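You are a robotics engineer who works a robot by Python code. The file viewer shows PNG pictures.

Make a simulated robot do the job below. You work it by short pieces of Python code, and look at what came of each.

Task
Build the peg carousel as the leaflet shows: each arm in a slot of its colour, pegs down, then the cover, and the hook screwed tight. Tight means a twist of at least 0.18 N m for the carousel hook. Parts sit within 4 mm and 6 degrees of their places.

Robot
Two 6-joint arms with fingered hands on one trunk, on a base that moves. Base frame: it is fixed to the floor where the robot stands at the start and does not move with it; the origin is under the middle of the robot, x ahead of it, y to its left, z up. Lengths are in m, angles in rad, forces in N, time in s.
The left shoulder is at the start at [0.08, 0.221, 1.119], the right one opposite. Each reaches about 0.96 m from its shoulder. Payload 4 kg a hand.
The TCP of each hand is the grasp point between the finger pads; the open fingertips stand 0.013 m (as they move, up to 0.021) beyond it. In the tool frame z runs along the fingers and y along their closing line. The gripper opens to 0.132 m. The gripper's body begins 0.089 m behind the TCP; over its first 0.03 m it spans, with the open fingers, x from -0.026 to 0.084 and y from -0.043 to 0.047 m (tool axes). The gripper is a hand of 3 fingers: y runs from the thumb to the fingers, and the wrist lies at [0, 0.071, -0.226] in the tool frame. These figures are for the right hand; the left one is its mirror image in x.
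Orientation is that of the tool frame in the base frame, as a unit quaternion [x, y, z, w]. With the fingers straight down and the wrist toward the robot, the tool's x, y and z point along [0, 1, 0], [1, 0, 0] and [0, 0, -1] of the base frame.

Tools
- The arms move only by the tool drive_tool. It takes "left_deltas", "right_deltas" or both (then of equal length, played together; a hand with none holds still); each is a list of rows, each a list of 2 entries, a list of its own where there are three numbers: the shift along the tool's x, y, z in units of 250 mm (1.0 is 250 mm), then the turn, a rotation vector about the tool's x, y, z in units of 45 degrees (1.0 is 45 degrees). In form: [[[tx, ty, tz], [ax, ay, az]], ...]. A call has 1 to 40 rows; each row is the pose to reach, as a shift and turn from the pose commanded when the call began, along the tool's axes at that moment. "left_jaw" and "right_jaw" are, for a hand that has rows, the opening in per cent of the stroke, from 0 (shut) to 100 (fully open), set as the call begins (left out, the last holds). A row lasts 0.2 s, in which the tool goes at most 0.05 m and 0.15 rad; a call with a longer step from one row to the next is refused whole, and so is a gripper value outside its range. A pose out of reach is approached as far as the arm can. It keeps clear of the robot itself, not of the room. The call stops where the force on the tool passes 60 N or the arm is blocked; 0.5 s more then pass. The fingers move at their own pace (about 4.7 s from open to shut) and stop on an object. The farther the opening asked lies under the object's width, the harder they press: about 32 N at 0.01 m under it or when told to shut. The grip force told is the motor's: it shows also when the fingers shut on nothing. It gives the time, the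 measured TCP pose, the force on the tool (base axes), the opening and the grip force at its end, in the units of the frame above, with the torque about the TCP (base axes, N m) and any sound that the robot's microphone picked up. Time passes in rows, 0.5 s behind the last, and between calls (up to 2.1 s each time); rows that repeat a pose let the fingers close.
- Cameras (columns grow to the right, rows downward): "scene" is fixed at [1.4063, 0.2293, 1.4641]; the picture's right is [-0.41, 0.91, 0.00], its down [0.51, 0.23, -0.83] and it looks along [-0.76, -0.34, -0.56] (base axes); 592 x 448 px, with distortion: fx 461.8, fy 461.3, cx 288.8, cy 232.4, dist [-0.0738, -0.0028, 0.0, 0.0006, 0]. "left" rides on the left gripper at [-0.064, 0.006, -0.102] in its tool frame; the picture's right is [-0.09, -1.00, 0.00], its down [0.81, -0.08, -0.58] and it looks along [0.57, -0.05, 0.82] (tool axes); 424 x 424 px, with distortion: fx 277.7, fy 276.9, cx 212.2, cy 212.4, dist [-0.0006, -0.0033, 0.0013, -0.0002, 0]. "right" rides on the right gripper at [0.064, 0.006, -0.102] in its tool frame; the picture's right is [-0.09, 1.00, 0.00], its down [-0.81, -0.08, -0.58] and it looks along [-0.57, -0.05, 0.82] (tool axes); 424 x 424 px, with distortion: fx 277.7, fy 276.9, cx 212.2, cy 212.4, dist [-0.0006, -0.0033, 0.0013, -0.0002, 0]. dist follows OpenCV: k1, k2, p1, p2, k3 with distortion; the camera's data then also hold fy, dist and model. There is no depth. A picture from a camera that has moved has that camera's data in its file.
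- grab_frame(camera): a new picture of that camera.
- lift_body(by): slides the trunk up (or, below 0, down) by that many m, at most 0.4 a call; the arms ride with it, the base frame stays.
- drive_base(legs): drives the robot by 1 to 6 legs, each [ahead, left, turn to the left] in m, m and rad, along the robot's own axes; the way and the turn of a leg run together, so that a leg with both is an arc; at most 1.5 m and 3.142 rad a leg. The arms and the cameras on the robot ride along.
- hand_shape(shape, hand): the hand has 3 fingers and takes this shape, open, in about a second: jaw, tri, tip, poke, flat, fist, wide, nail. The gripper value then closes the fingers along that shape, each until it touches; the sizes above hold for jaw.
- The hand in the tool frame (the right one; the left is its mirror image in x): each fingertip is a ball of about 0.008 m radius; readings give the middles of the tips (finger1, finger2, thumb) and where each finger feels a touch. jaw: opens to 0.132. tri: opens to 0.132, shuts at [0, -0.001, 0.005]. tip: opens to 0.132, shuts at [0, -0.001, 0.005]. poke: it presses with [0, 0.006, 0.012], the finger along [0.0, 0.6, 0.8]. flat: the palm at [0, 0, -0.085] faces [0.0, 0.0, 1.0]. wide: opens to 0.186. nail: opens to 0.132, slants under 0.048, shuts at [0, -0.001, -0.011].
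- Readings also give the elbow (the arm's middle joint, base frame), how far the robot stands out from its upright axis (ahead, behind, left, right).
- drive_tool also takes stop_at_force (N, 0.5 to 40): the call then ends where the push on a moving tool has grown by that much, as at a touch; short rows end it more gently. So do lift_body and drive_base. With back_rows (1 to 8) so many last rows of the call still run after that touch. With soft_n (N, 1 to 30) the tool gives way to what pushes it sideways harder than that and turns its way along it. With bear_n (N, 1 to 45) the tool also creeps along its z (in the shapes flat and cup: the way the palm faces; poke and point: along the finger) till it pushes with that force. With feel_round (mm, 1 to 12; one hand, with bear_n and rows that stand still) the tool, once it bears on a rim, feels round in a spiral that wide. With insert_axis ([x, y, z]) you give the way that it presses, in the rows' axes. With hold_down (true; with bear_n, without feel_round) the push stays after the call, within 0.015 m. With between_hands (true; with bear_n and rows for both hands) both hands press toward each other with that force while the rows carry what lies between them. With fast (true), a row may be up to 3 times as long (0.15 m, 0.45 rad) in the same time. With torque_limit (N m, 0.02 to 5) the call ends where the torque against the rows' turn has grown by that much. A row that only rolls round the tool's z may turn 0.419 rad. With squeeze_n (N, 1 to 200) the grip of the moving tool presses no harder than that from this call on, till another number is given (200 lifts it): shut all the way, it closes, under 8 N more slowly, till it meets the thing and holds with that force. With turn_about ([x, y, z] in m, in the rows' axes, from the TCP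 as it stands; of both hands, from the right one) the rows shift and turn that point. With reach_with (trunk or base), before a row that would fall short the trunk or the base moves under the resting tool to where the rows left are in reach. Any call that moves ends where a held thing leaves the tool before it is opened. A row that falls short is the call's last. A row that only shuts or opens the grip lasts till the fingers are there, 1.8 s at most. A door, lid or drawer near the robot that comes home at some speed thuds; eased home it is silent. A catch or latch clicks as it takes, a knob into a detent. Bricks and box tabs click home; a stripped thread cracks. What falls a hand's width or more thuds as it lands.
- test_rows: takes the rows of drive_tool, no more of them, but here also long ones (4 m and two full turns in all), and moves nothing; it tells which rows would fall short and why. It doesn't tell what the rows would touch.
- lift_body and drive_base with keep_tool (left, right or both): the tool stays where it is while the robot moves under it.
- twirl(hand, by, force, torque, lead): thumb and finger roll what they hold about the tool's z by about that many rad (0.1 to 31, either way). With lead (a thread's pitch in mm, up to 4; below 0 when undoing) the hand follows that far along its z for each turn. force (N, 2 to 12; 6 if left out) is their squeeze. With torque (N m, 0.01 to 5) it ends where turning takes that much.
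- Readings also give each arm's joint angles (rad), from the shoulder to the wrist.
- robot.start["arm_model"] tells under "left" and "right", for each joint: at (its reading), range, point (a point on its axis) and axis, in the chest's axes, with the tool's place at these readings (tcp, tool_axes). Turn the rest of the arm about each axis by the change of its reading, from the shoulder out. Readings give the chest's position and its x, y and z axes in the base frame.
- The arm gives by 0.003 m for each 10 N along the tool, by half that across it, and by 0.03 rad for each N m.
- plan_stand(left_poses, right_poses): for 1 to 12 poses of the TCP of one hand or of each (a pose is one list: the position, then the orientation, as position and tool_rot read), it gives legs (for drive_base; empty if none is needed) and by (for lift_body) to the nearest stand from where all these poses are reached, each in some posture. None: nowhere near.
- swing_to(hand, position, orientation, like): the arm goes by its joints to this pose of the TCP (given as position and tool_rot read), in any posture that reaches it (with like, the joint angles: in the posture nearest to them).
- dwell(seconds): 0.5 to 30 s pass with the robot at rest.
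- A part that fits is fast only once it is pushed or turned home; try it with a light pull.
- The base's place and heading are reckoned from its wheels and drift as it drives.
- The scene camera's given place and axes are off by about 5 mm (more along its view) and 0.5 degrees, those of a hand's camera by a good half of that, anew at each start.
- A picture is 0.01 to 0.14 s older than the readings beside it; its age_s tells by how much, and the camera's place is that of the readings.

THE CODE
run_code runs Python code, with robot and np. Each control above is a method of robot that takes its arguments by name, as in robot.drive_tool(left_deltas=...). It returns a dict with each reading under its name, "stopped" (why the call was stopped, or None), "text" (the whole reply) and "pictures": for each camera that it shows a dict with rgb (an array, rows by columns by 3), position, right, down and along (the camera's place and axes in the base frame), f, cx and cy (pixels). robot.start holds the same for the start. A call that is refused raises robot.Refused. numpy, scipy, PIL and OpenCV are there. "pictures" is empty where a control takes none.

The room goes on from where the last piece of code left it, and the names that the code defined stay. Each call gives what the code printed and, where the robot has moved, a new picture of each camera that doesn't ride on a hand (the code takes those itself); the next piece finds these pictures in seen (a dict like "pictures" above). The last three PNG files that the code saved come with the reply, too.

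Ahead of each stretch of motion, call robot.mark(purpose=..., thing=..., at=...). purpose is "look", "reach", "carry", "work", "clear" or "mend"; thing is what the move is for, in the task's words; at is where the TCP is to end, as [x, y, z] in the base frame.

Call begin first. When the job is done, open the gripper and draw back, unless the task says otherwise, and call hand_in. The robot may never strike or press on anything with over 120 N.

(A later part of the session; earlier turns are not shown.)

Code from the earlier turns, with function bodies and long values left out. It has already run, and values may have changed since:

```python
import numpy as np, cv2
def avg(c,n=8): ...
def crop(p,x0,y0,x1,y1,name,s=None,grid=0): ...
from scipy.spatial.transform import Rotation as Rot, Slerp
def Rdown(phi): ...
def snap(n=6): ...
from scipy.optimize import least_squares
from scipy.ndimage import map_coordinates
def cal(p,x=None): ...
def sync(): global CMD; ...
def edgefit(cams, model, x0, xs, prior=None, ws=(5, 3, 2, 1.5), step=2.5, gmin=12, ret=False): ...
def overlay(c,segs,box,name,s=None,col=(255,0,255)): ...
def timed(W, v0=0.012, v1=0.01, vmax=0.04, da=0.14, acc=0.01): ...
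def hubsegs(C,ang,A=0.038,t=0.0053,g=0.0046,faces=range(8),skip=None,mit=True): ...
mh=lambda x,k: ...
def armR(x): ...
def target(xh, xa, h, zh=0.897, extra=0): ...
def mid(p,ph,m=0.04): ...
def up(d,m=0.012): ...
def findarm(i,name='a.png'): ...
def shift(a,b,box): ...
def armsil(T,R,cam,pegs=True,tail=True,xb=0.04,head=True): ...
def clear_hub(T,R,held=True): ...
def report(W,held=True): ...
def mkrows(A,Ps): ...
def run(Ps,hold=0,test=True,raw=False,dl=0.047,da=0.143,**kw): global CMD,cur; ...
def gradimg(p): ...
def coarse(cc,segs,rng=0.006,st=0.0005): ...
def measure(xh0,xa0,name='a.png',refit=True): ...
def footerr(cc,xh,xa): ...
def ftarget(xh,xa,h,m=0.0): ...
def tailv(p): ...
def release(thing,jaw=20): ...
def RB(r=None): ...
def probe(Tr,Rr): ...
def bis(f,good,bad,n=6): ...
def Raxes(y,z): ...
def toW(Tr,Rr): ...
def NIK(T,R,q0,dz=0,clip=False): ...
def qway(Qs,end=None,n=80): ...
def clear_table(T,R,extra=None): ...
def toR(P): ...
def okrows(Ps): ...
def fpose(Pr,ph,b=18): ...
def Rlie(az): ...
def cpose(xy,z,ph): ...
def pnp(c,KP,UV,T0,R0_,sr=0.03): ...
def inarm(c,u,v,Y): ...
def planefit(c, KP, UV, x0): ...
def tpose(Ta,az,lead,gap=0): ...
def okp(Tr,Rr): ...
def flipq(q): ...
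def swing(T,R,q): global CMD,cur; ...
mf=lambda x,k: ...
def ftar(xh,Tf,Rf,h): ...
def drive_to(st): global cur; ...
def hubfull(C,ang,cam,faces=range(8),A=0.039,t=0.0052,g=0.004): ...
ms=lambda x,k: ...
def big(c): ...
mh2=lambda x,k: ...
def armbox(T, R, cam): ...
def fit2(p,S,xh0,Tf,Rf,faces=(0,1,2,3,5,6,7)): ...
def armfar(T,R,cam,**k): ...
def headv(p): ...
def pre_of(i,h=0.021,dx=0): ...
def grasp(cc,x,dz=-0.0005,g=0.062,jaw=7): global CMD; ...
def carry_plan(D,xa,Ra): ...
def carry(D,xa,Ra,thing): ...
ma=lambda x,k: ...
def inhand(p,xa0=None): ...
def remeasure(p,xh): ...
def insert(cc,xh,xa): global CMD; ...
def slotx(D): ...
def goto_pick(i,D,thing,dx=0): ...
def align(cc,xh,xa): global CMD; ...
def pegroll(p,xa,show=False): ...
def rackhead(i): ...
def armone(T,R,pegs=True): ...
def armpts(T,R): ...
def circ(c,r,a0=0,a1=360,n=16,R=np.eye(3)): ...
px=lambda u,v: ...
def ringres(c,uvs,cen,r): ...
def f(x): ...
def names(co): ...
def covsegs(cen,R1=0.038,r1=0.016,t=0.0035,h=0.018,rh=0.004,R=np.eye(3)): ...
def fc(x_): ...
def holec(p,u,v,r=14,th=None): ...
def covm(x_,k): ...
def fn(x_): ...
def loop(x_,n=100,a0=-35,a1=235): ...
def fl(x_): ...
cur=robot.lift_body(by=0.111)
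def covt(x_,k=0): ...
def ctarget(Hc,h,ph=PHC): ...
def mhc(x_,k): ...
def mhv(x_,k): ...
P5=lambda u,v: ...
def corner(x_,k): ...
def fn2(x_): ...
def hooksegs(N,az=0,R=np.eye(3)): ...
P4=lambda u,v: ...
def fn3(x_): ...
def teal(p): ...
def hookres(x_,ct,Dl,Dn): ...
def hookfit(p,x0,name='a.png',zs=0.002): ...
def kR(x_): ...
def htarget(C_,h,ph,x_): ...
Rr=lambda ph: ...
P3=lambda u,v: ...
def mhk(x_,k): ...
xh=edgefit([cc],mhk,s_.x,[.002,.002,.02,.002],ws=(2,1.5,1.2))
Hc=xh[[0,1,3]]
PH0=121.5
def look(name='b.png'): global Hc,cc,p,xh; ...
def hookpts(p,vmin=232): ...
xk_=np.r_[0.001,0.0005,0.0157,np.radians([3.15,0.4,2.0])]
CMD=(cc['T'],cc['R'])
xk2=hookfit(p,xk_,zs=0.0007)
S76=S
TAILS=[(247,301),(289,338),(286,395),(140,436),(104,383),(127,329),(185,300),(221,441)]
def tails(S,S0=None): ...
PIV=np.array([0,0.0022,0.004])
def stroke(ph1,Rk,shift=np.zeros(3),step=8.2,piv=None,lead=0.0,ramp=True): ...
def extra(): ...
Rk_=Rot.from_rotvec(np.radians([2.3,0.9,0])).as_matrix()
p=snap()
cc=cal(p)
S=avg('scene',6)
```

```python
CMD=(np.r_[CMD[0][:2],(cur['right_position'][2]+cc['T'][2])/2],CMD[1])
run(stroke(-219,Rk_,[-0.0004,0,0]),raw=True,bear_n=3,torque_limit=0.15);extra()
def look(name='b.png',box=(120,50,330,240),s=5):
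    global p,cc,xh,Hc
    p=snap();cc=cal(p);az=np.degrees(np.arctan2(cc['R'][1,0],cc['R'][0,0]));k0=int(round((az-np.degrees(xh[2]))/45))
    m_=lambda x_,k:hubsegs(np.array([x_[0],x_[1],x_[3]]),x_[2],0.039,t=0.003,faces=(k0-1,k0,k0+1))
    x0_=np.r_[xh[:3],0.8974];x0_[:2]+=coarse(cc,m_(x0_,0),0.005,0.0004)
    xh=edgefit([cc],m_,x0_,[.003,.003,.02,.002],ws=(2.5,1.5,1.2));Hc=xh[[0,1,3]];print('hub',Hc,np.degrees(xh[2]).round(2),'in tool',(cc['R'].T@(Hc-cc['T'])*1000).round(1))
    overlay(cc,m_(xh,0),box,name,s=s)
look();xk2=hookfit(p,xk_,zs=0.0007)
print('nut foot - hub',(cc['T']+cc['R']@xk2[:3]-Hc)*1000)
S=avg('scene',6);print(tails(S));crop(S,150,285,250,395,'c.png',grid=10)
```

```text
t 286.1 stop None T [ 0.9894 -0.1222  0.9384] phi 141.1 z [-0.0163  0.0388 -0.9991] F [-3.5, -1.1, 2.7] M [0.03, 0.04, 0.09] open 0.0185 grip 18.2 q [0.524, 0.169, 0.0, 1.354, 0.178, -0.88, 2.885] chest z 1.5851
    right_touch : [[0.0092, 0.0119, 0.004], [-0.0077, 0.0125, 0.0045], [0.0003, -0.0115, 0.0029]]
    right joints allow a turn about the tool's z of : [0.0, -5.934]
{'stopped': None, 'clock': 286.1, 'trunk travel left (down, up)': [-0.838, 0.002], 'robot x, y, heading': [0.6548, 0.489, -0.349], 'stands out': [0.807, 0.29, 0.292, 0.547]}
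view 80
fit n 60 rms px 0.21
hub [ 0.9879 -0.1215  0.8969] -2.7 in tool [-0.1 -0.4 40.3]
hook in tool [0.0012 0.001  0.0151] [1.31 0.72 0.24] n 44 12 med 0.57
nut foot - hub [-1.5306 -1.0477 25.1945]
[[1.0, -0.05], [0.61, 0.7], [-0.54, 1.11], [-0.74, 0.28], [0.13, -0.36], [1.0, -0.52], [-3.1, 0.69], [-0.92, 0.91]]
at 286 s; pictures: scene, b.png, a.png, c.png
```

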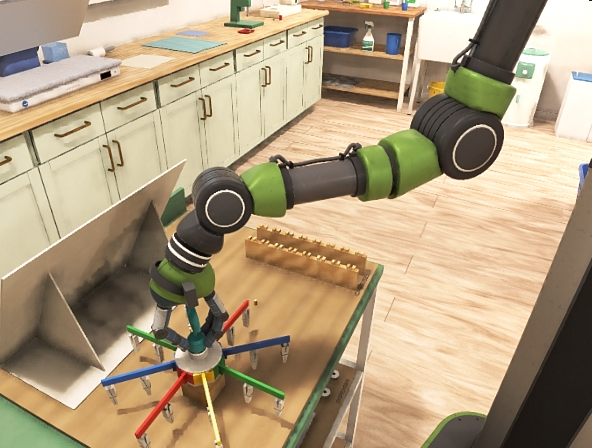

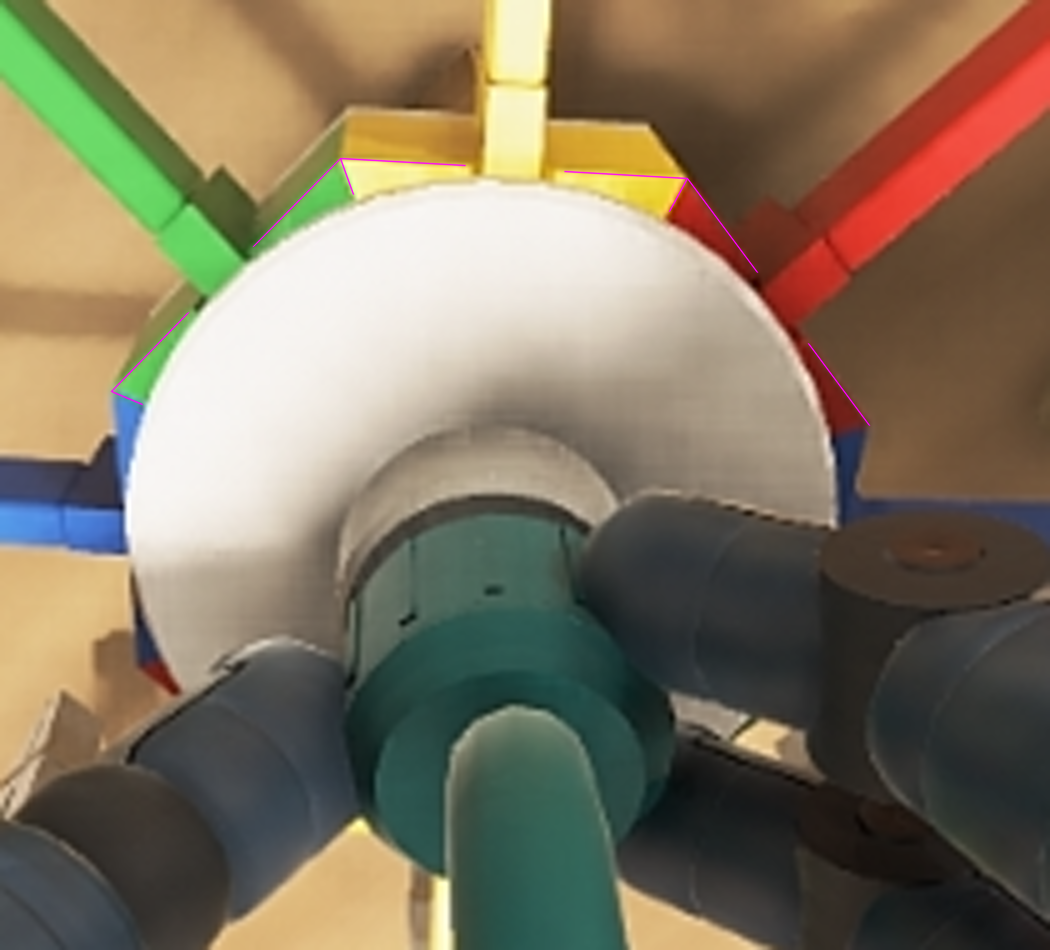

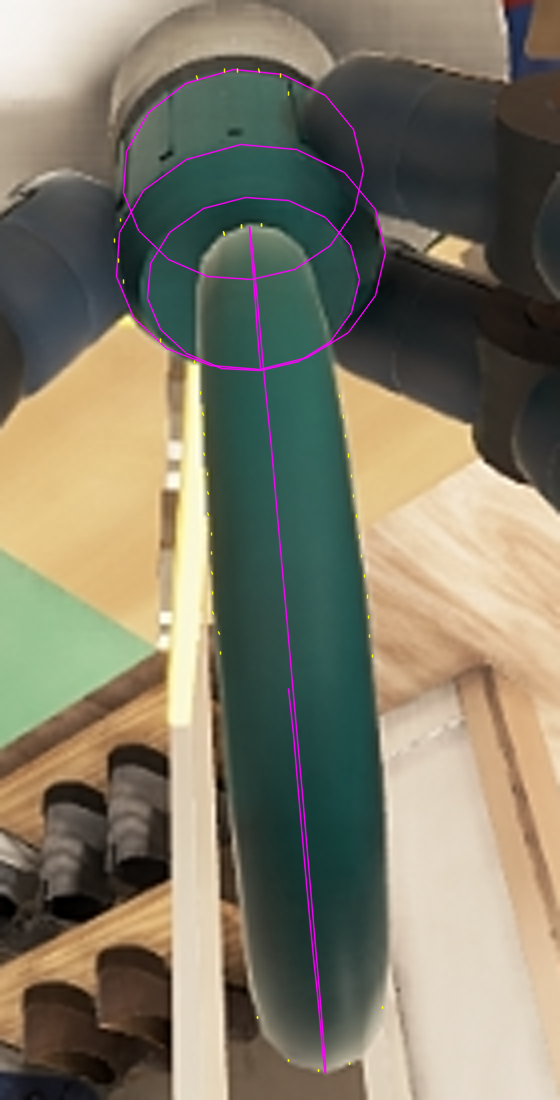

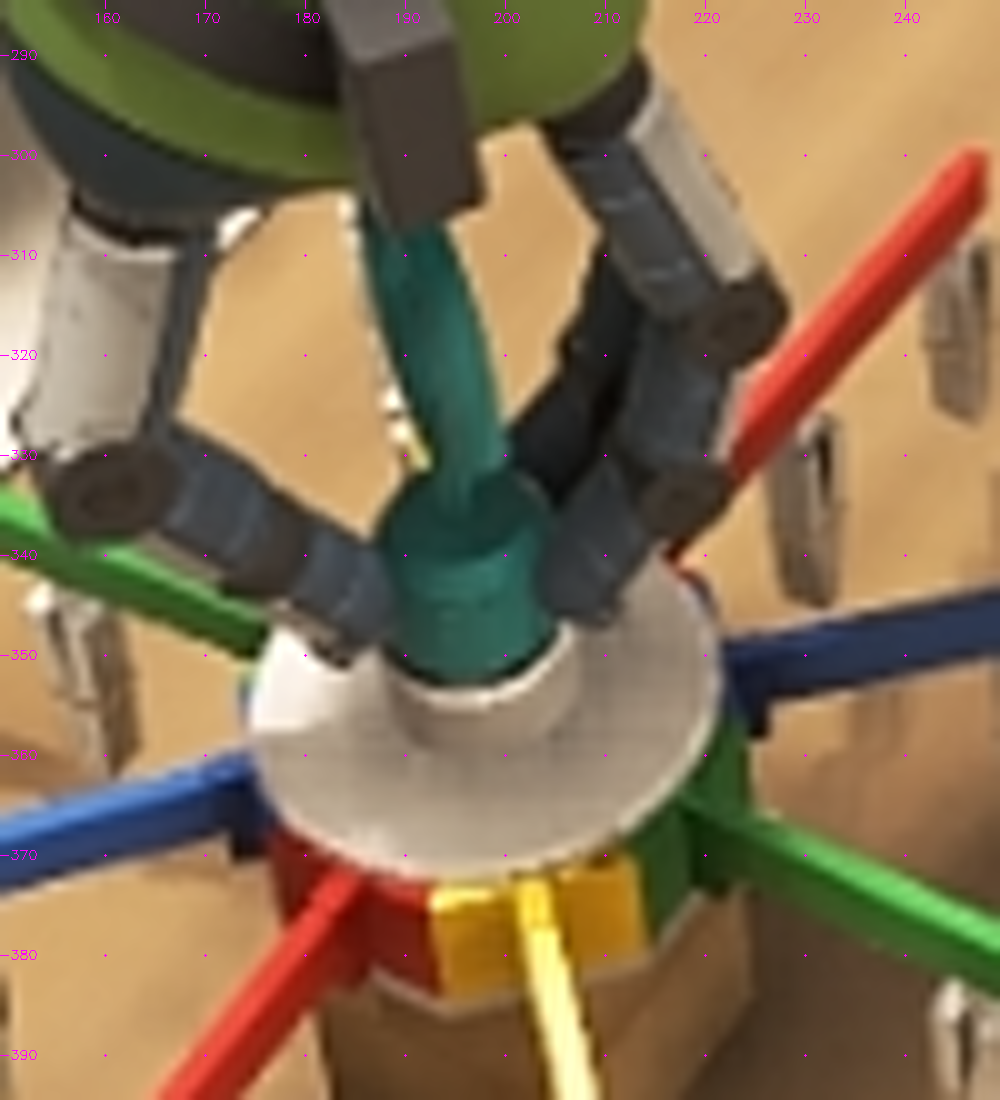

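```python
r_=robot.grab_frame(camera='right');print(r_.keys(),r_['text'][:400])
```

```text
dict_keys(['stopped', 'text', 'taken', 'pictures']) taken
at 286 s; pictures: none, as the robot has not moved
```

```python
def back(shift=np.zeros(3),ph1=121.5,step=18.5):
    global CMD
    C0_=CMD;A_=CMD[0]+CMD[1]@PIV+shift;ph0=np.degrees(np.arctan2(CMD[1][1,1],CMD[1][0,1]));ph0=ph0-360 if ph0>132 else ph0
    n=int(np.ceil((ph1-ph0-40)/step));w=np.r_[7,13,np.full(n,(ph1-ph0-40)/n),13,7]
    Ps=[CMD]+[(A_-Rdown(ph)@PIV,Rdown(ph)) for ph in ph0+np.cumsum(w)]
    run(Ps,raw=True,right_jaw=30);extra()
CMD=(np.r_[CMD[0][:2],(cur['right_position'][2]+cc['T'][2])/2],CMD[1])
robot.mark(purpose='work',thing='hook',at=list(map(float,CMD[0]-[0,0,0.007])))
try:
    back(np.array([-0.0008,-0.0003,0.0008]))
    look(box=(100,50,350,330),s=4)
    S=avg('scene',6);print(tails(S));crop(S,150,285,250,395,'c.png',grid=10)
except robot.Refused as e:print('refused',e)
```

```text
t 292.4 stop None T [ 0.988  -0.1232  0.9378] phi 121.69 z [ 0.0038  0.0011 -1.    ] F [-1.3, -0.2, 0.2] M [-0.01, -0.01, -0.03] open 0.0388 grip 0.1 q [0.469, 0.141, 0.0, 1.382, -0.164, -0.836, -2.876] chest z 1.5849
    right joints allow a turn about the tool's z of : [5.934, 0.0]
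{'stopped': None, 'clock': 292.4, 'trunk travel left (down, up)': [-0.838, 0.002], 'robot x, y, heading': [0.6548, 0.489, -0.349], 'stands out': [0.807, 0.29, 0.292, 0.532]}
view 81
fit n 59 rms px 0.2
hub [ 0.9879 -0.1213  0.8979] -2.53 in tool [-1.4  1.8 40.7]
[[0.92, 0.57], [0.42, 1.27], [-0.31, 1.05], [-0.8, -0.11], [0.12, -0.62], [1.08, -0.41], [1.45, 5.88], [-0.97, 0.86]]
at 292 s; pictures: scene, b.png, c.png
```

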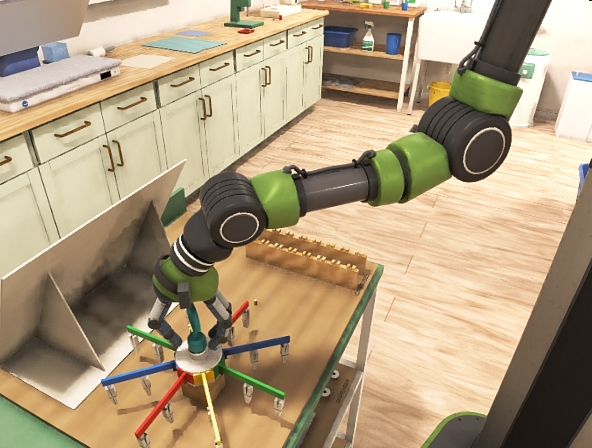

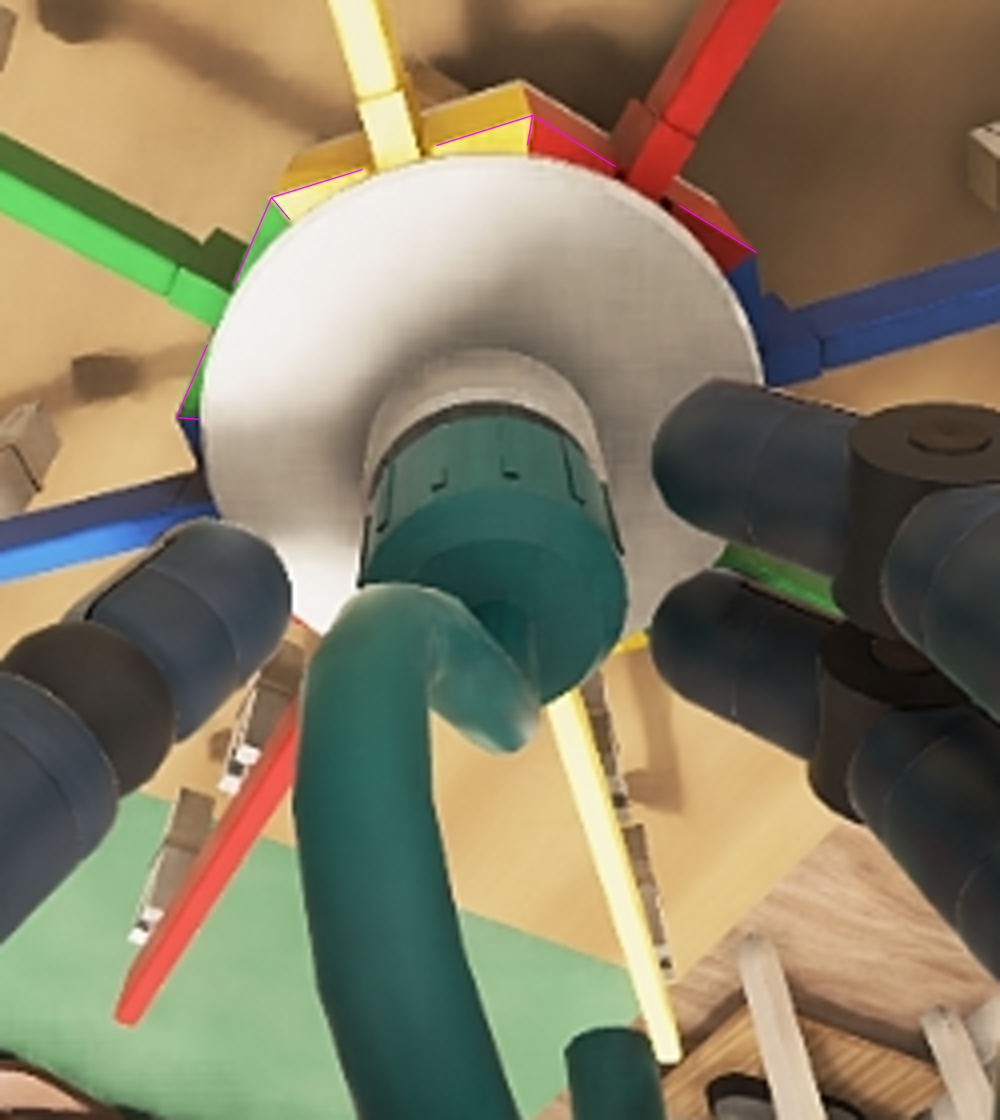

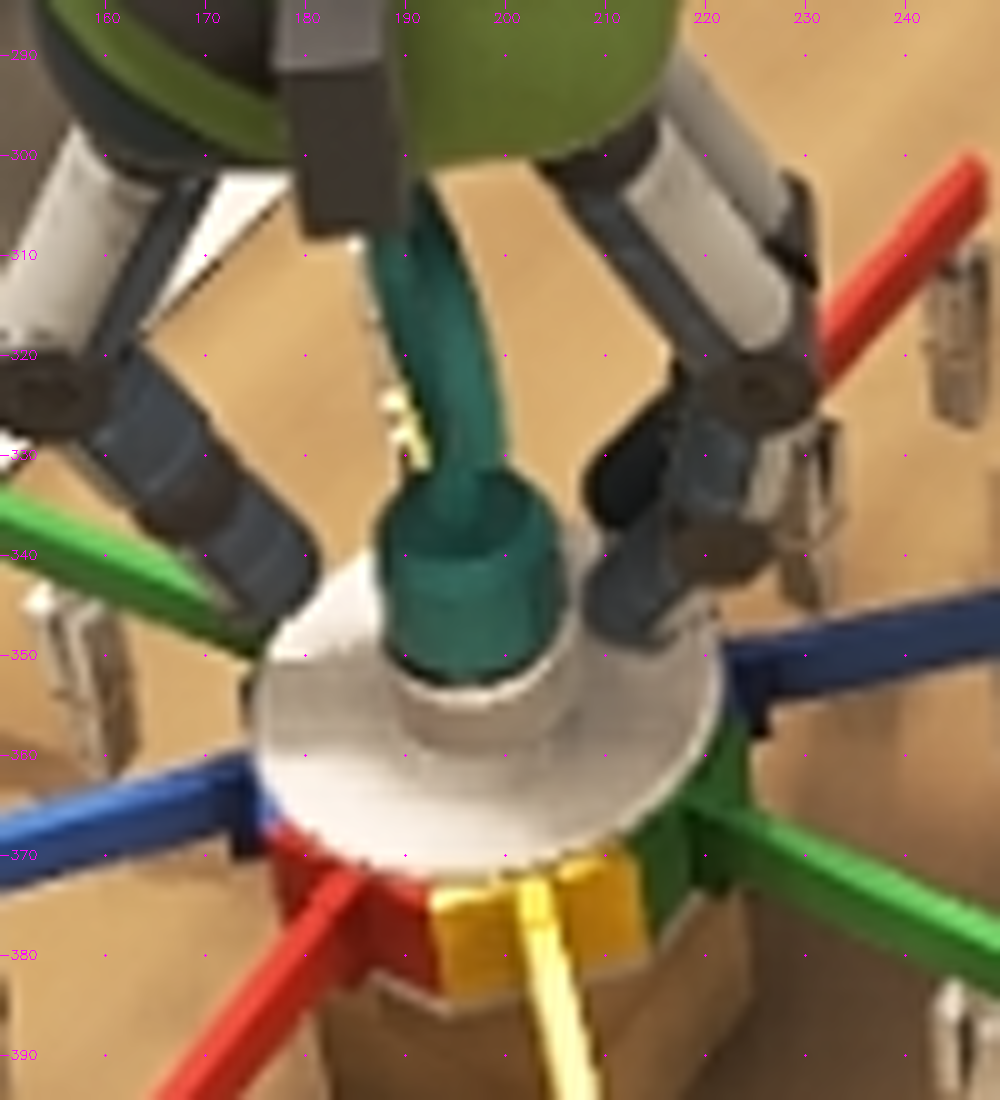

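```python
def fwd(sh=(0,0),sq=10,step=12.5,lim=0.15):
    global CMD
    Ps=[CMD]+stroke(-219,np.eye(3),CMD[1]@np.r_[sh,0],step=step)
    run(Ps,raw=True,right_jaw=0,squeeze_n=sq,bear_n=2.5,torque_limit=lim);extra()
    look(box=(100,50,350,330),s=4)
    CMD=(np.r_[CMD[0][:2],(cur['right_position'][2]+cc['T'][2])/2],CMD[1])
    S=avg('scene',6);print(tails(S));crop(S,150,285,250,395,'c.png',grid=10)
try:fwd((-0.0005,0.0006))
except robot.Refused as e:print('refused',e)
```

```text
t 300.1 stop None T [ 0.9889 -0.1223  0.9342] phi 141.18 z [ 0.0082  0.0061 -0.9999] F [-2.8, -0.7, 3.5] M [0.01, 0.04, 0.04] open 0.0195 grip 10.2 q [0.525, 0.145, 0.0, 1.368, 0.185, -0.829, 2.869] chest z 1.5858
    right_touch : [[0.0088, 0.0132, 0.0048], [-0.0062, 0.0138, 0.0045], [-0.0011, -0.0116, 0.004]]
    right joints allow a turn about the tool's z of : [0.0, -5.934]
{'stopped': None, 'clock': 300.1, 'trunk travel left (down, up)': [-0.838, 0.002], 'robot x, y, heading': [0.6547, 0.489, -0.351], 'stands out': [0.807, 0.29, 0.292, 0.544]}
view 82
fit n 61 rms px 0.23
hub [ 0.9876 -0.1211  0.8983] -3.43 in tool [-0.6  1.3 37.7]
[[1.69, 0.8], [0.88, 1.61], [-0.97, 1.74], [-1.66, -0.59], [0.22, -1.51], [1.81, -1.06], [0.21, 0.32], [-1.88, 0.88]]
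at 300 s; pictures: scene, b.png, c.png
```

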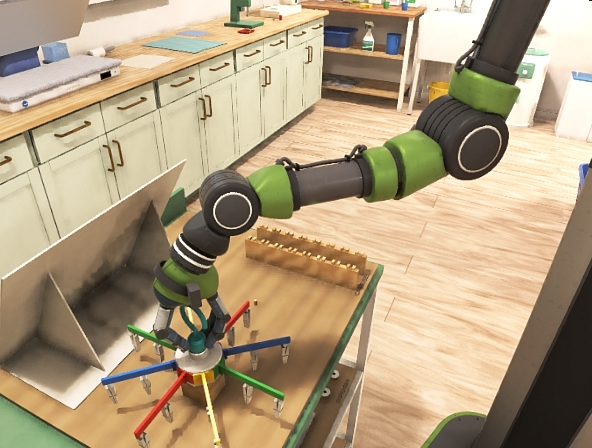

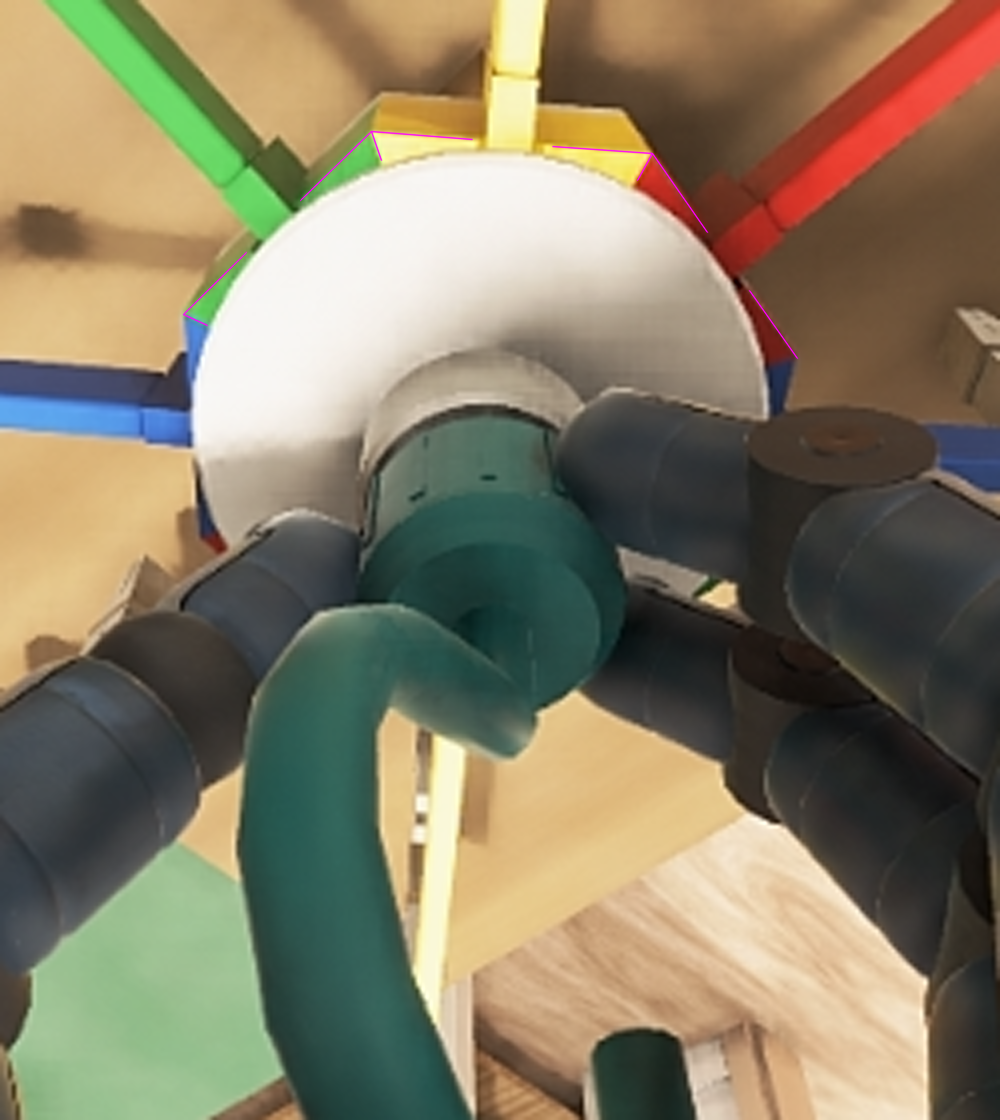

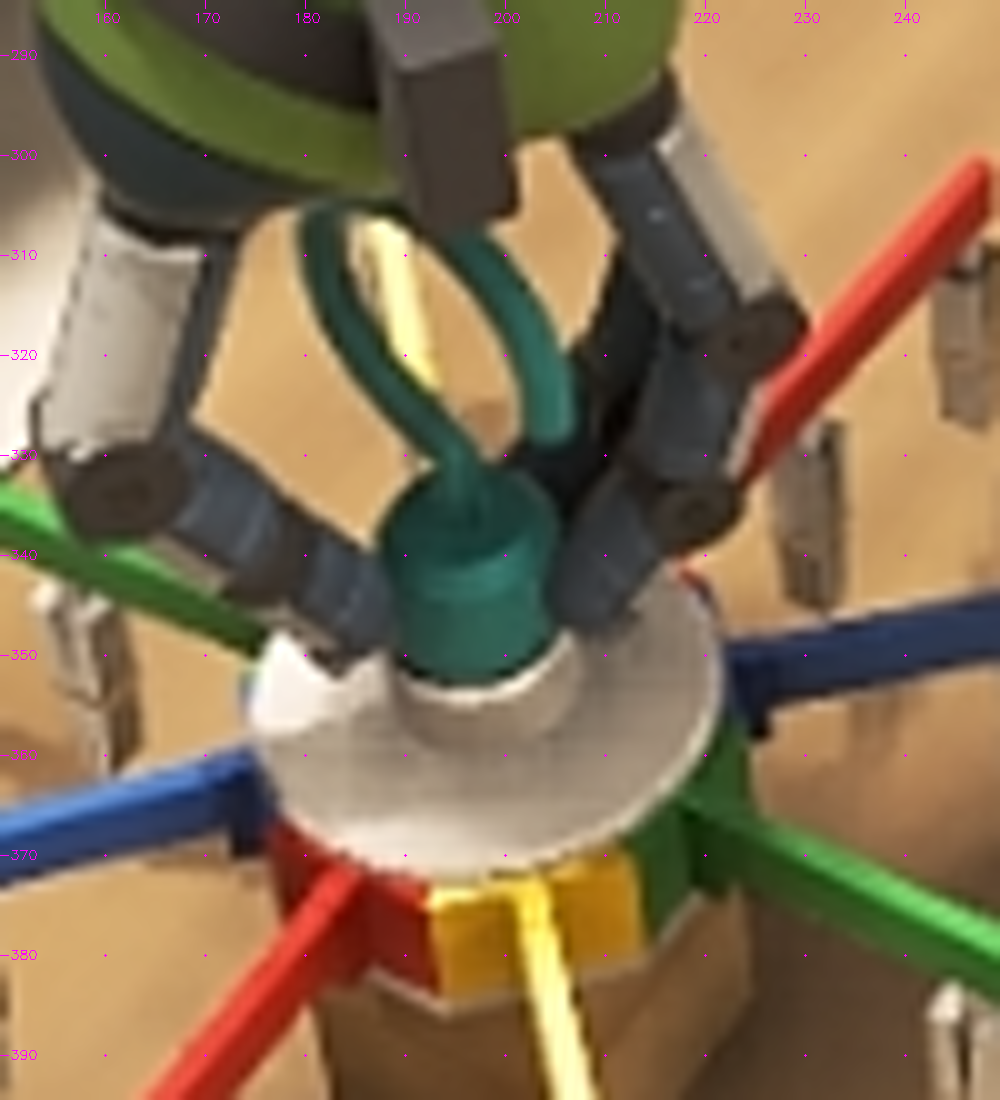

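```python
def cycle(**kw):
    back(np.array([-0.0003,0,0.0008]));assert not cur['stopped']
    look('a.png',box=(100,50,350,330),s=4)
    d_=(cc['R'].T@(Hc+[0,0,0.034]-cc['T']))[:2]-[-0.0006,0.0011];print('off',d_);assert np.abs(d_).max()<0.003
    fwd(0.7*d_,**kw)
cycle()
```

```text
t 306.8 stop None T [ 0.9886 -0.1226  0.9339] phi 122.16 z [ 0.0025 -0.0014 -1.    ] F [0.6, -0.1, -1.1] M [0.0, 0.03, -0.01] open 0.0399 grip 0.0 q [0.466, 0.141, 0.0, 1.374, -0.168, -0.827, -2.876] chest z 1.5855
    right joints allow a turn about the tool's z of : [5.934, 0.0]
{'stopped': None, 'clock': 306.8, 'trunk travel left (down, up)': [-0.838, 0.002], 'robot x, y, heading': [0.6548, 0.489, -0.349], 'stands out': [0.807, 0.29, 0.292, 0.531]}
view 83
fit n 62 rms px 0.23
hub [ 0.9872 -0.1236  0.8975] -2.95 in tool [-0.7  1.3 37.7]
off [-0.0002  0.0001]
t 314.8 stop None T [ 0.9881 -0.1219  0.9333] phi 141.03 z [ 0.0036  0.0017 -1.    ] F [-2.0, -1.5, 2.4] M [-0.01, 0.07, 0.03] open 0.0209 grip 9.7 q [0.52, 0.143, 0.0, 1.363, 0.173, -0.82, 2.88] chest z 1.586
    right_touch : [[0.0084, 0.013, 0.0053], [-0.0089, 0.0117, 0.0043], [0.0007, -0.0122, 0.003]]
    right joints allow a turn about the tool's z of : [0.0, -5.934]
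{'stopped': None, 'clock': 314.8, 'trunk travel left (down, up)': [-0.838, 0.002], 'robot x, y, heading': [0.6547, 0.489, -0.351], 'stands out': [0.807, 0.29, 0.292, 0.543]}
view 84
fit n 62 rms px 0.21
hub [ 0.9877 -0.1217  0.8987] -3.84 in tool [-0.3  0.7 34.8]
[[2.17, 0.87], [1.1, 1.9], [-1.37, 2.3], [-2.18, -0.96], [0.15, -1.92], [2.19, -1.35], [1.47, 1.54], [-2.55, 0.92]]
at 315 s; pictures: scene, a.png, b.png, c.png
```

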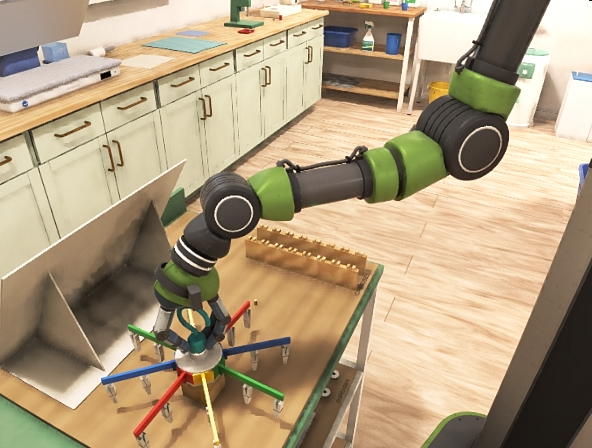

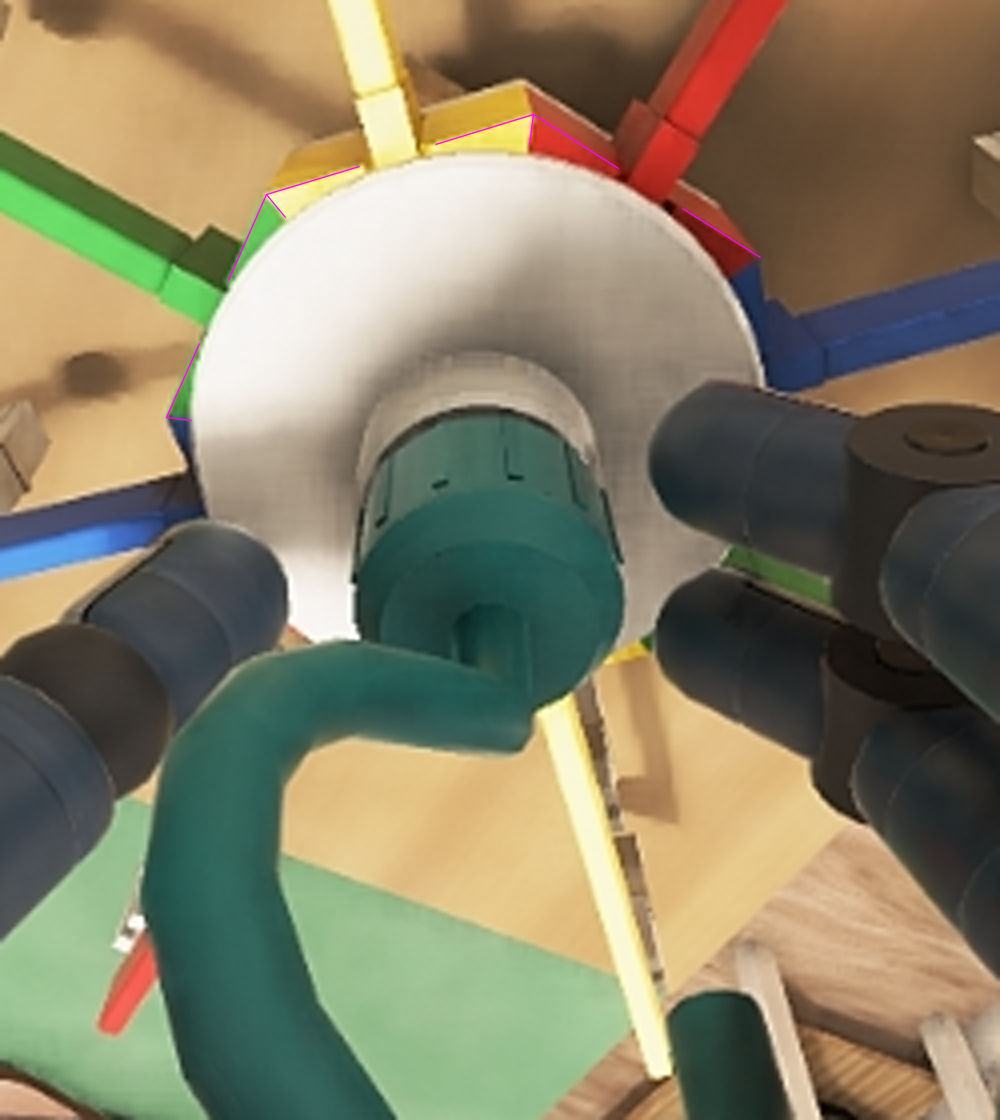

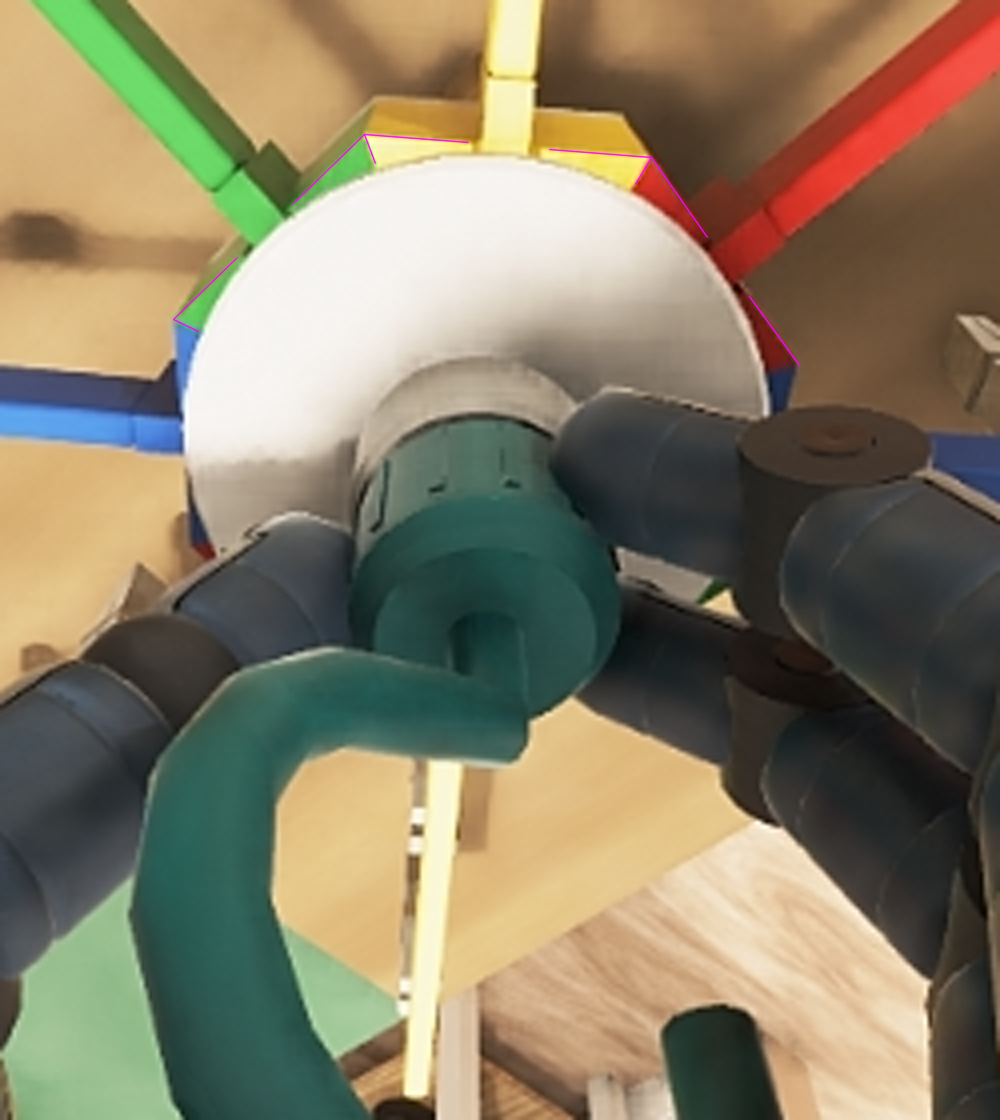

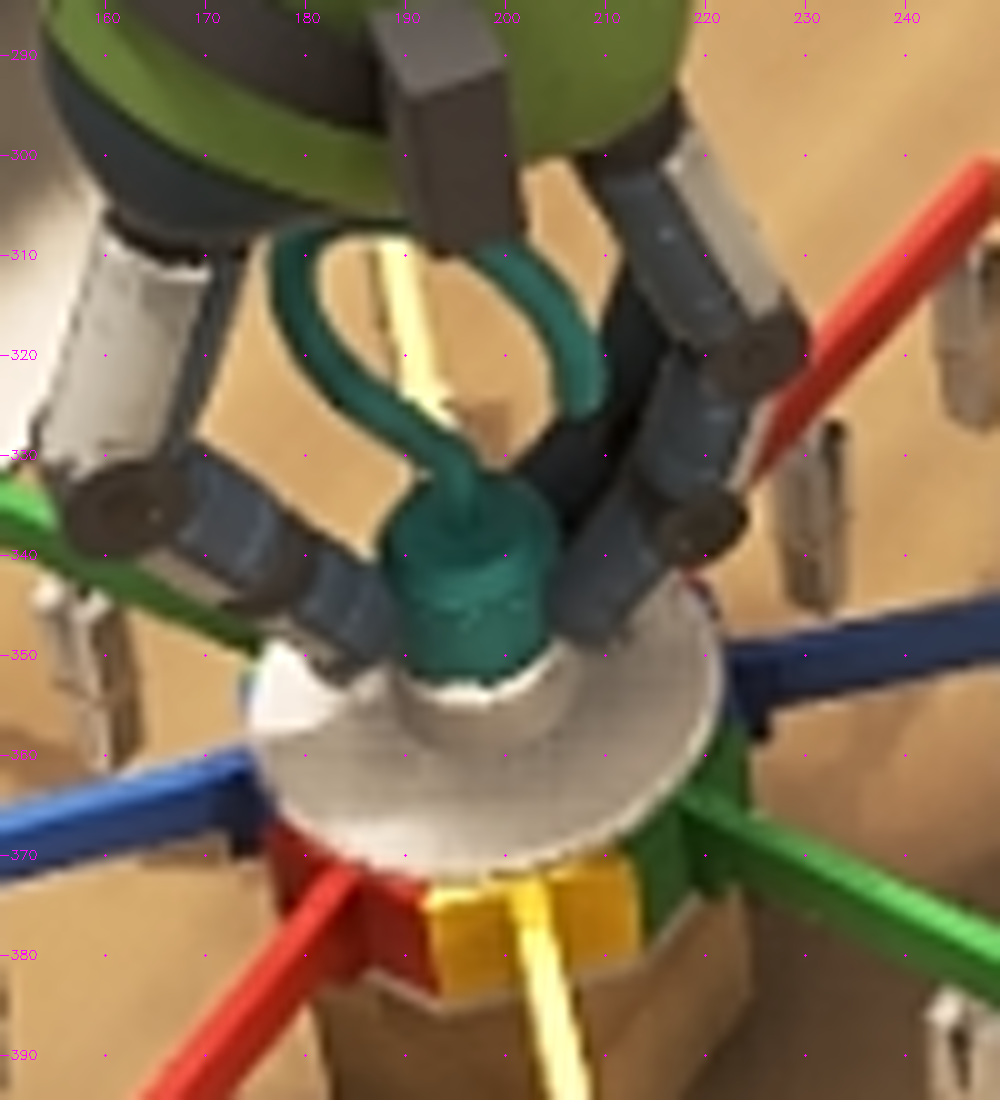

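```python
def cycle(dz=0.002,**kw):
    back(np.array([-0.0003,0,dz]));assert not cur['stopped']
    look('a.png',box=(100,50,350,330),s=4)
    d_=(cc['R'].T@(Hc+[0,0,0.034]-cc['T']))[:2]-[-0.0006,0.0011];print('off',d_);assert np.abs(d_).max()<0.003
    fwd(0.7*d_,**kw)
cycle(0.0025,lim=0.13)
```

```text
t 321.2 stop None T [ 0.9877 -0.1221  0.9339] phi 122.05 z [ 0.0044 -0.0008 -1.    ] F [-0.2, -0.3, 0.2] M [0.02, 0.01, 0.01] open 0.0396 grip 0.0 q [0.468, 0.143, 0.0, 1.368, -0.166, -0.824, -2.878] chest z 1.5851
    right joints allow a turn about the tool's z of : [5.934, 0.0]
{'stopped': None, 'clock': 321.2, 'trunk travel left (down, up)': [-0.838, 0.002], 'robot x, y, heading': [0.6548, 0.489, -0.349], 'stands out': [0.807, 0.29, 0.292, 0.531]}
view 85
fit n 62 rms px 0.2
hub [ 0.9879 -0.1227  0.8966] -3.48 in tool [-1.1  1.3 36.7]
off [-0.0006  0.0002]
t 329.1 stop None T [ 0.9892 -0.1216  0.931 ] phi 141.18 z [ 0.0064  0.0053 -1.    ] F [-2.7, -1.2, 3.0] M [0.01, 0.06, 0.04] open 0.0206 grip 10.0 q [0.522, 0.145, 0.0, 1.356, 0.182, -0.819, 2.871] chest z 1.5856
    right_touch : [[0.0095, 0.0111, 0.0048], [-0.0078, 0.0116, 0.0049], [-0.0003, -0.0123, 0.0034]]
    right joints allow a turn about the tool's z of : [0.0, -5.934]
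{'stopped': None, 'clock': 329.1, 'trunk travel left (down, up)': [-0.838, 0.002], 'robot x, y, heading': [0.6547, 0.489, -0.351], 'stands out': [0.807, 0.29, 0.292, 0.543]}
view 86
fit n 64 rms px 0.22
hub [ 0.9883 -0.1219  0.8984] -3.66 in tool [-0.1  0.7 33.6]
[[1.92, 0.83], [1.04, 1.78], [-1.11, 2.14], [-1.95, -0.7], [0.08, -1.69], [1.84, -1.33], [1.8, 1.51], [-2.19, 0.93]]
at 329 s; pictures: scene, a.png, b.png, c.png
```

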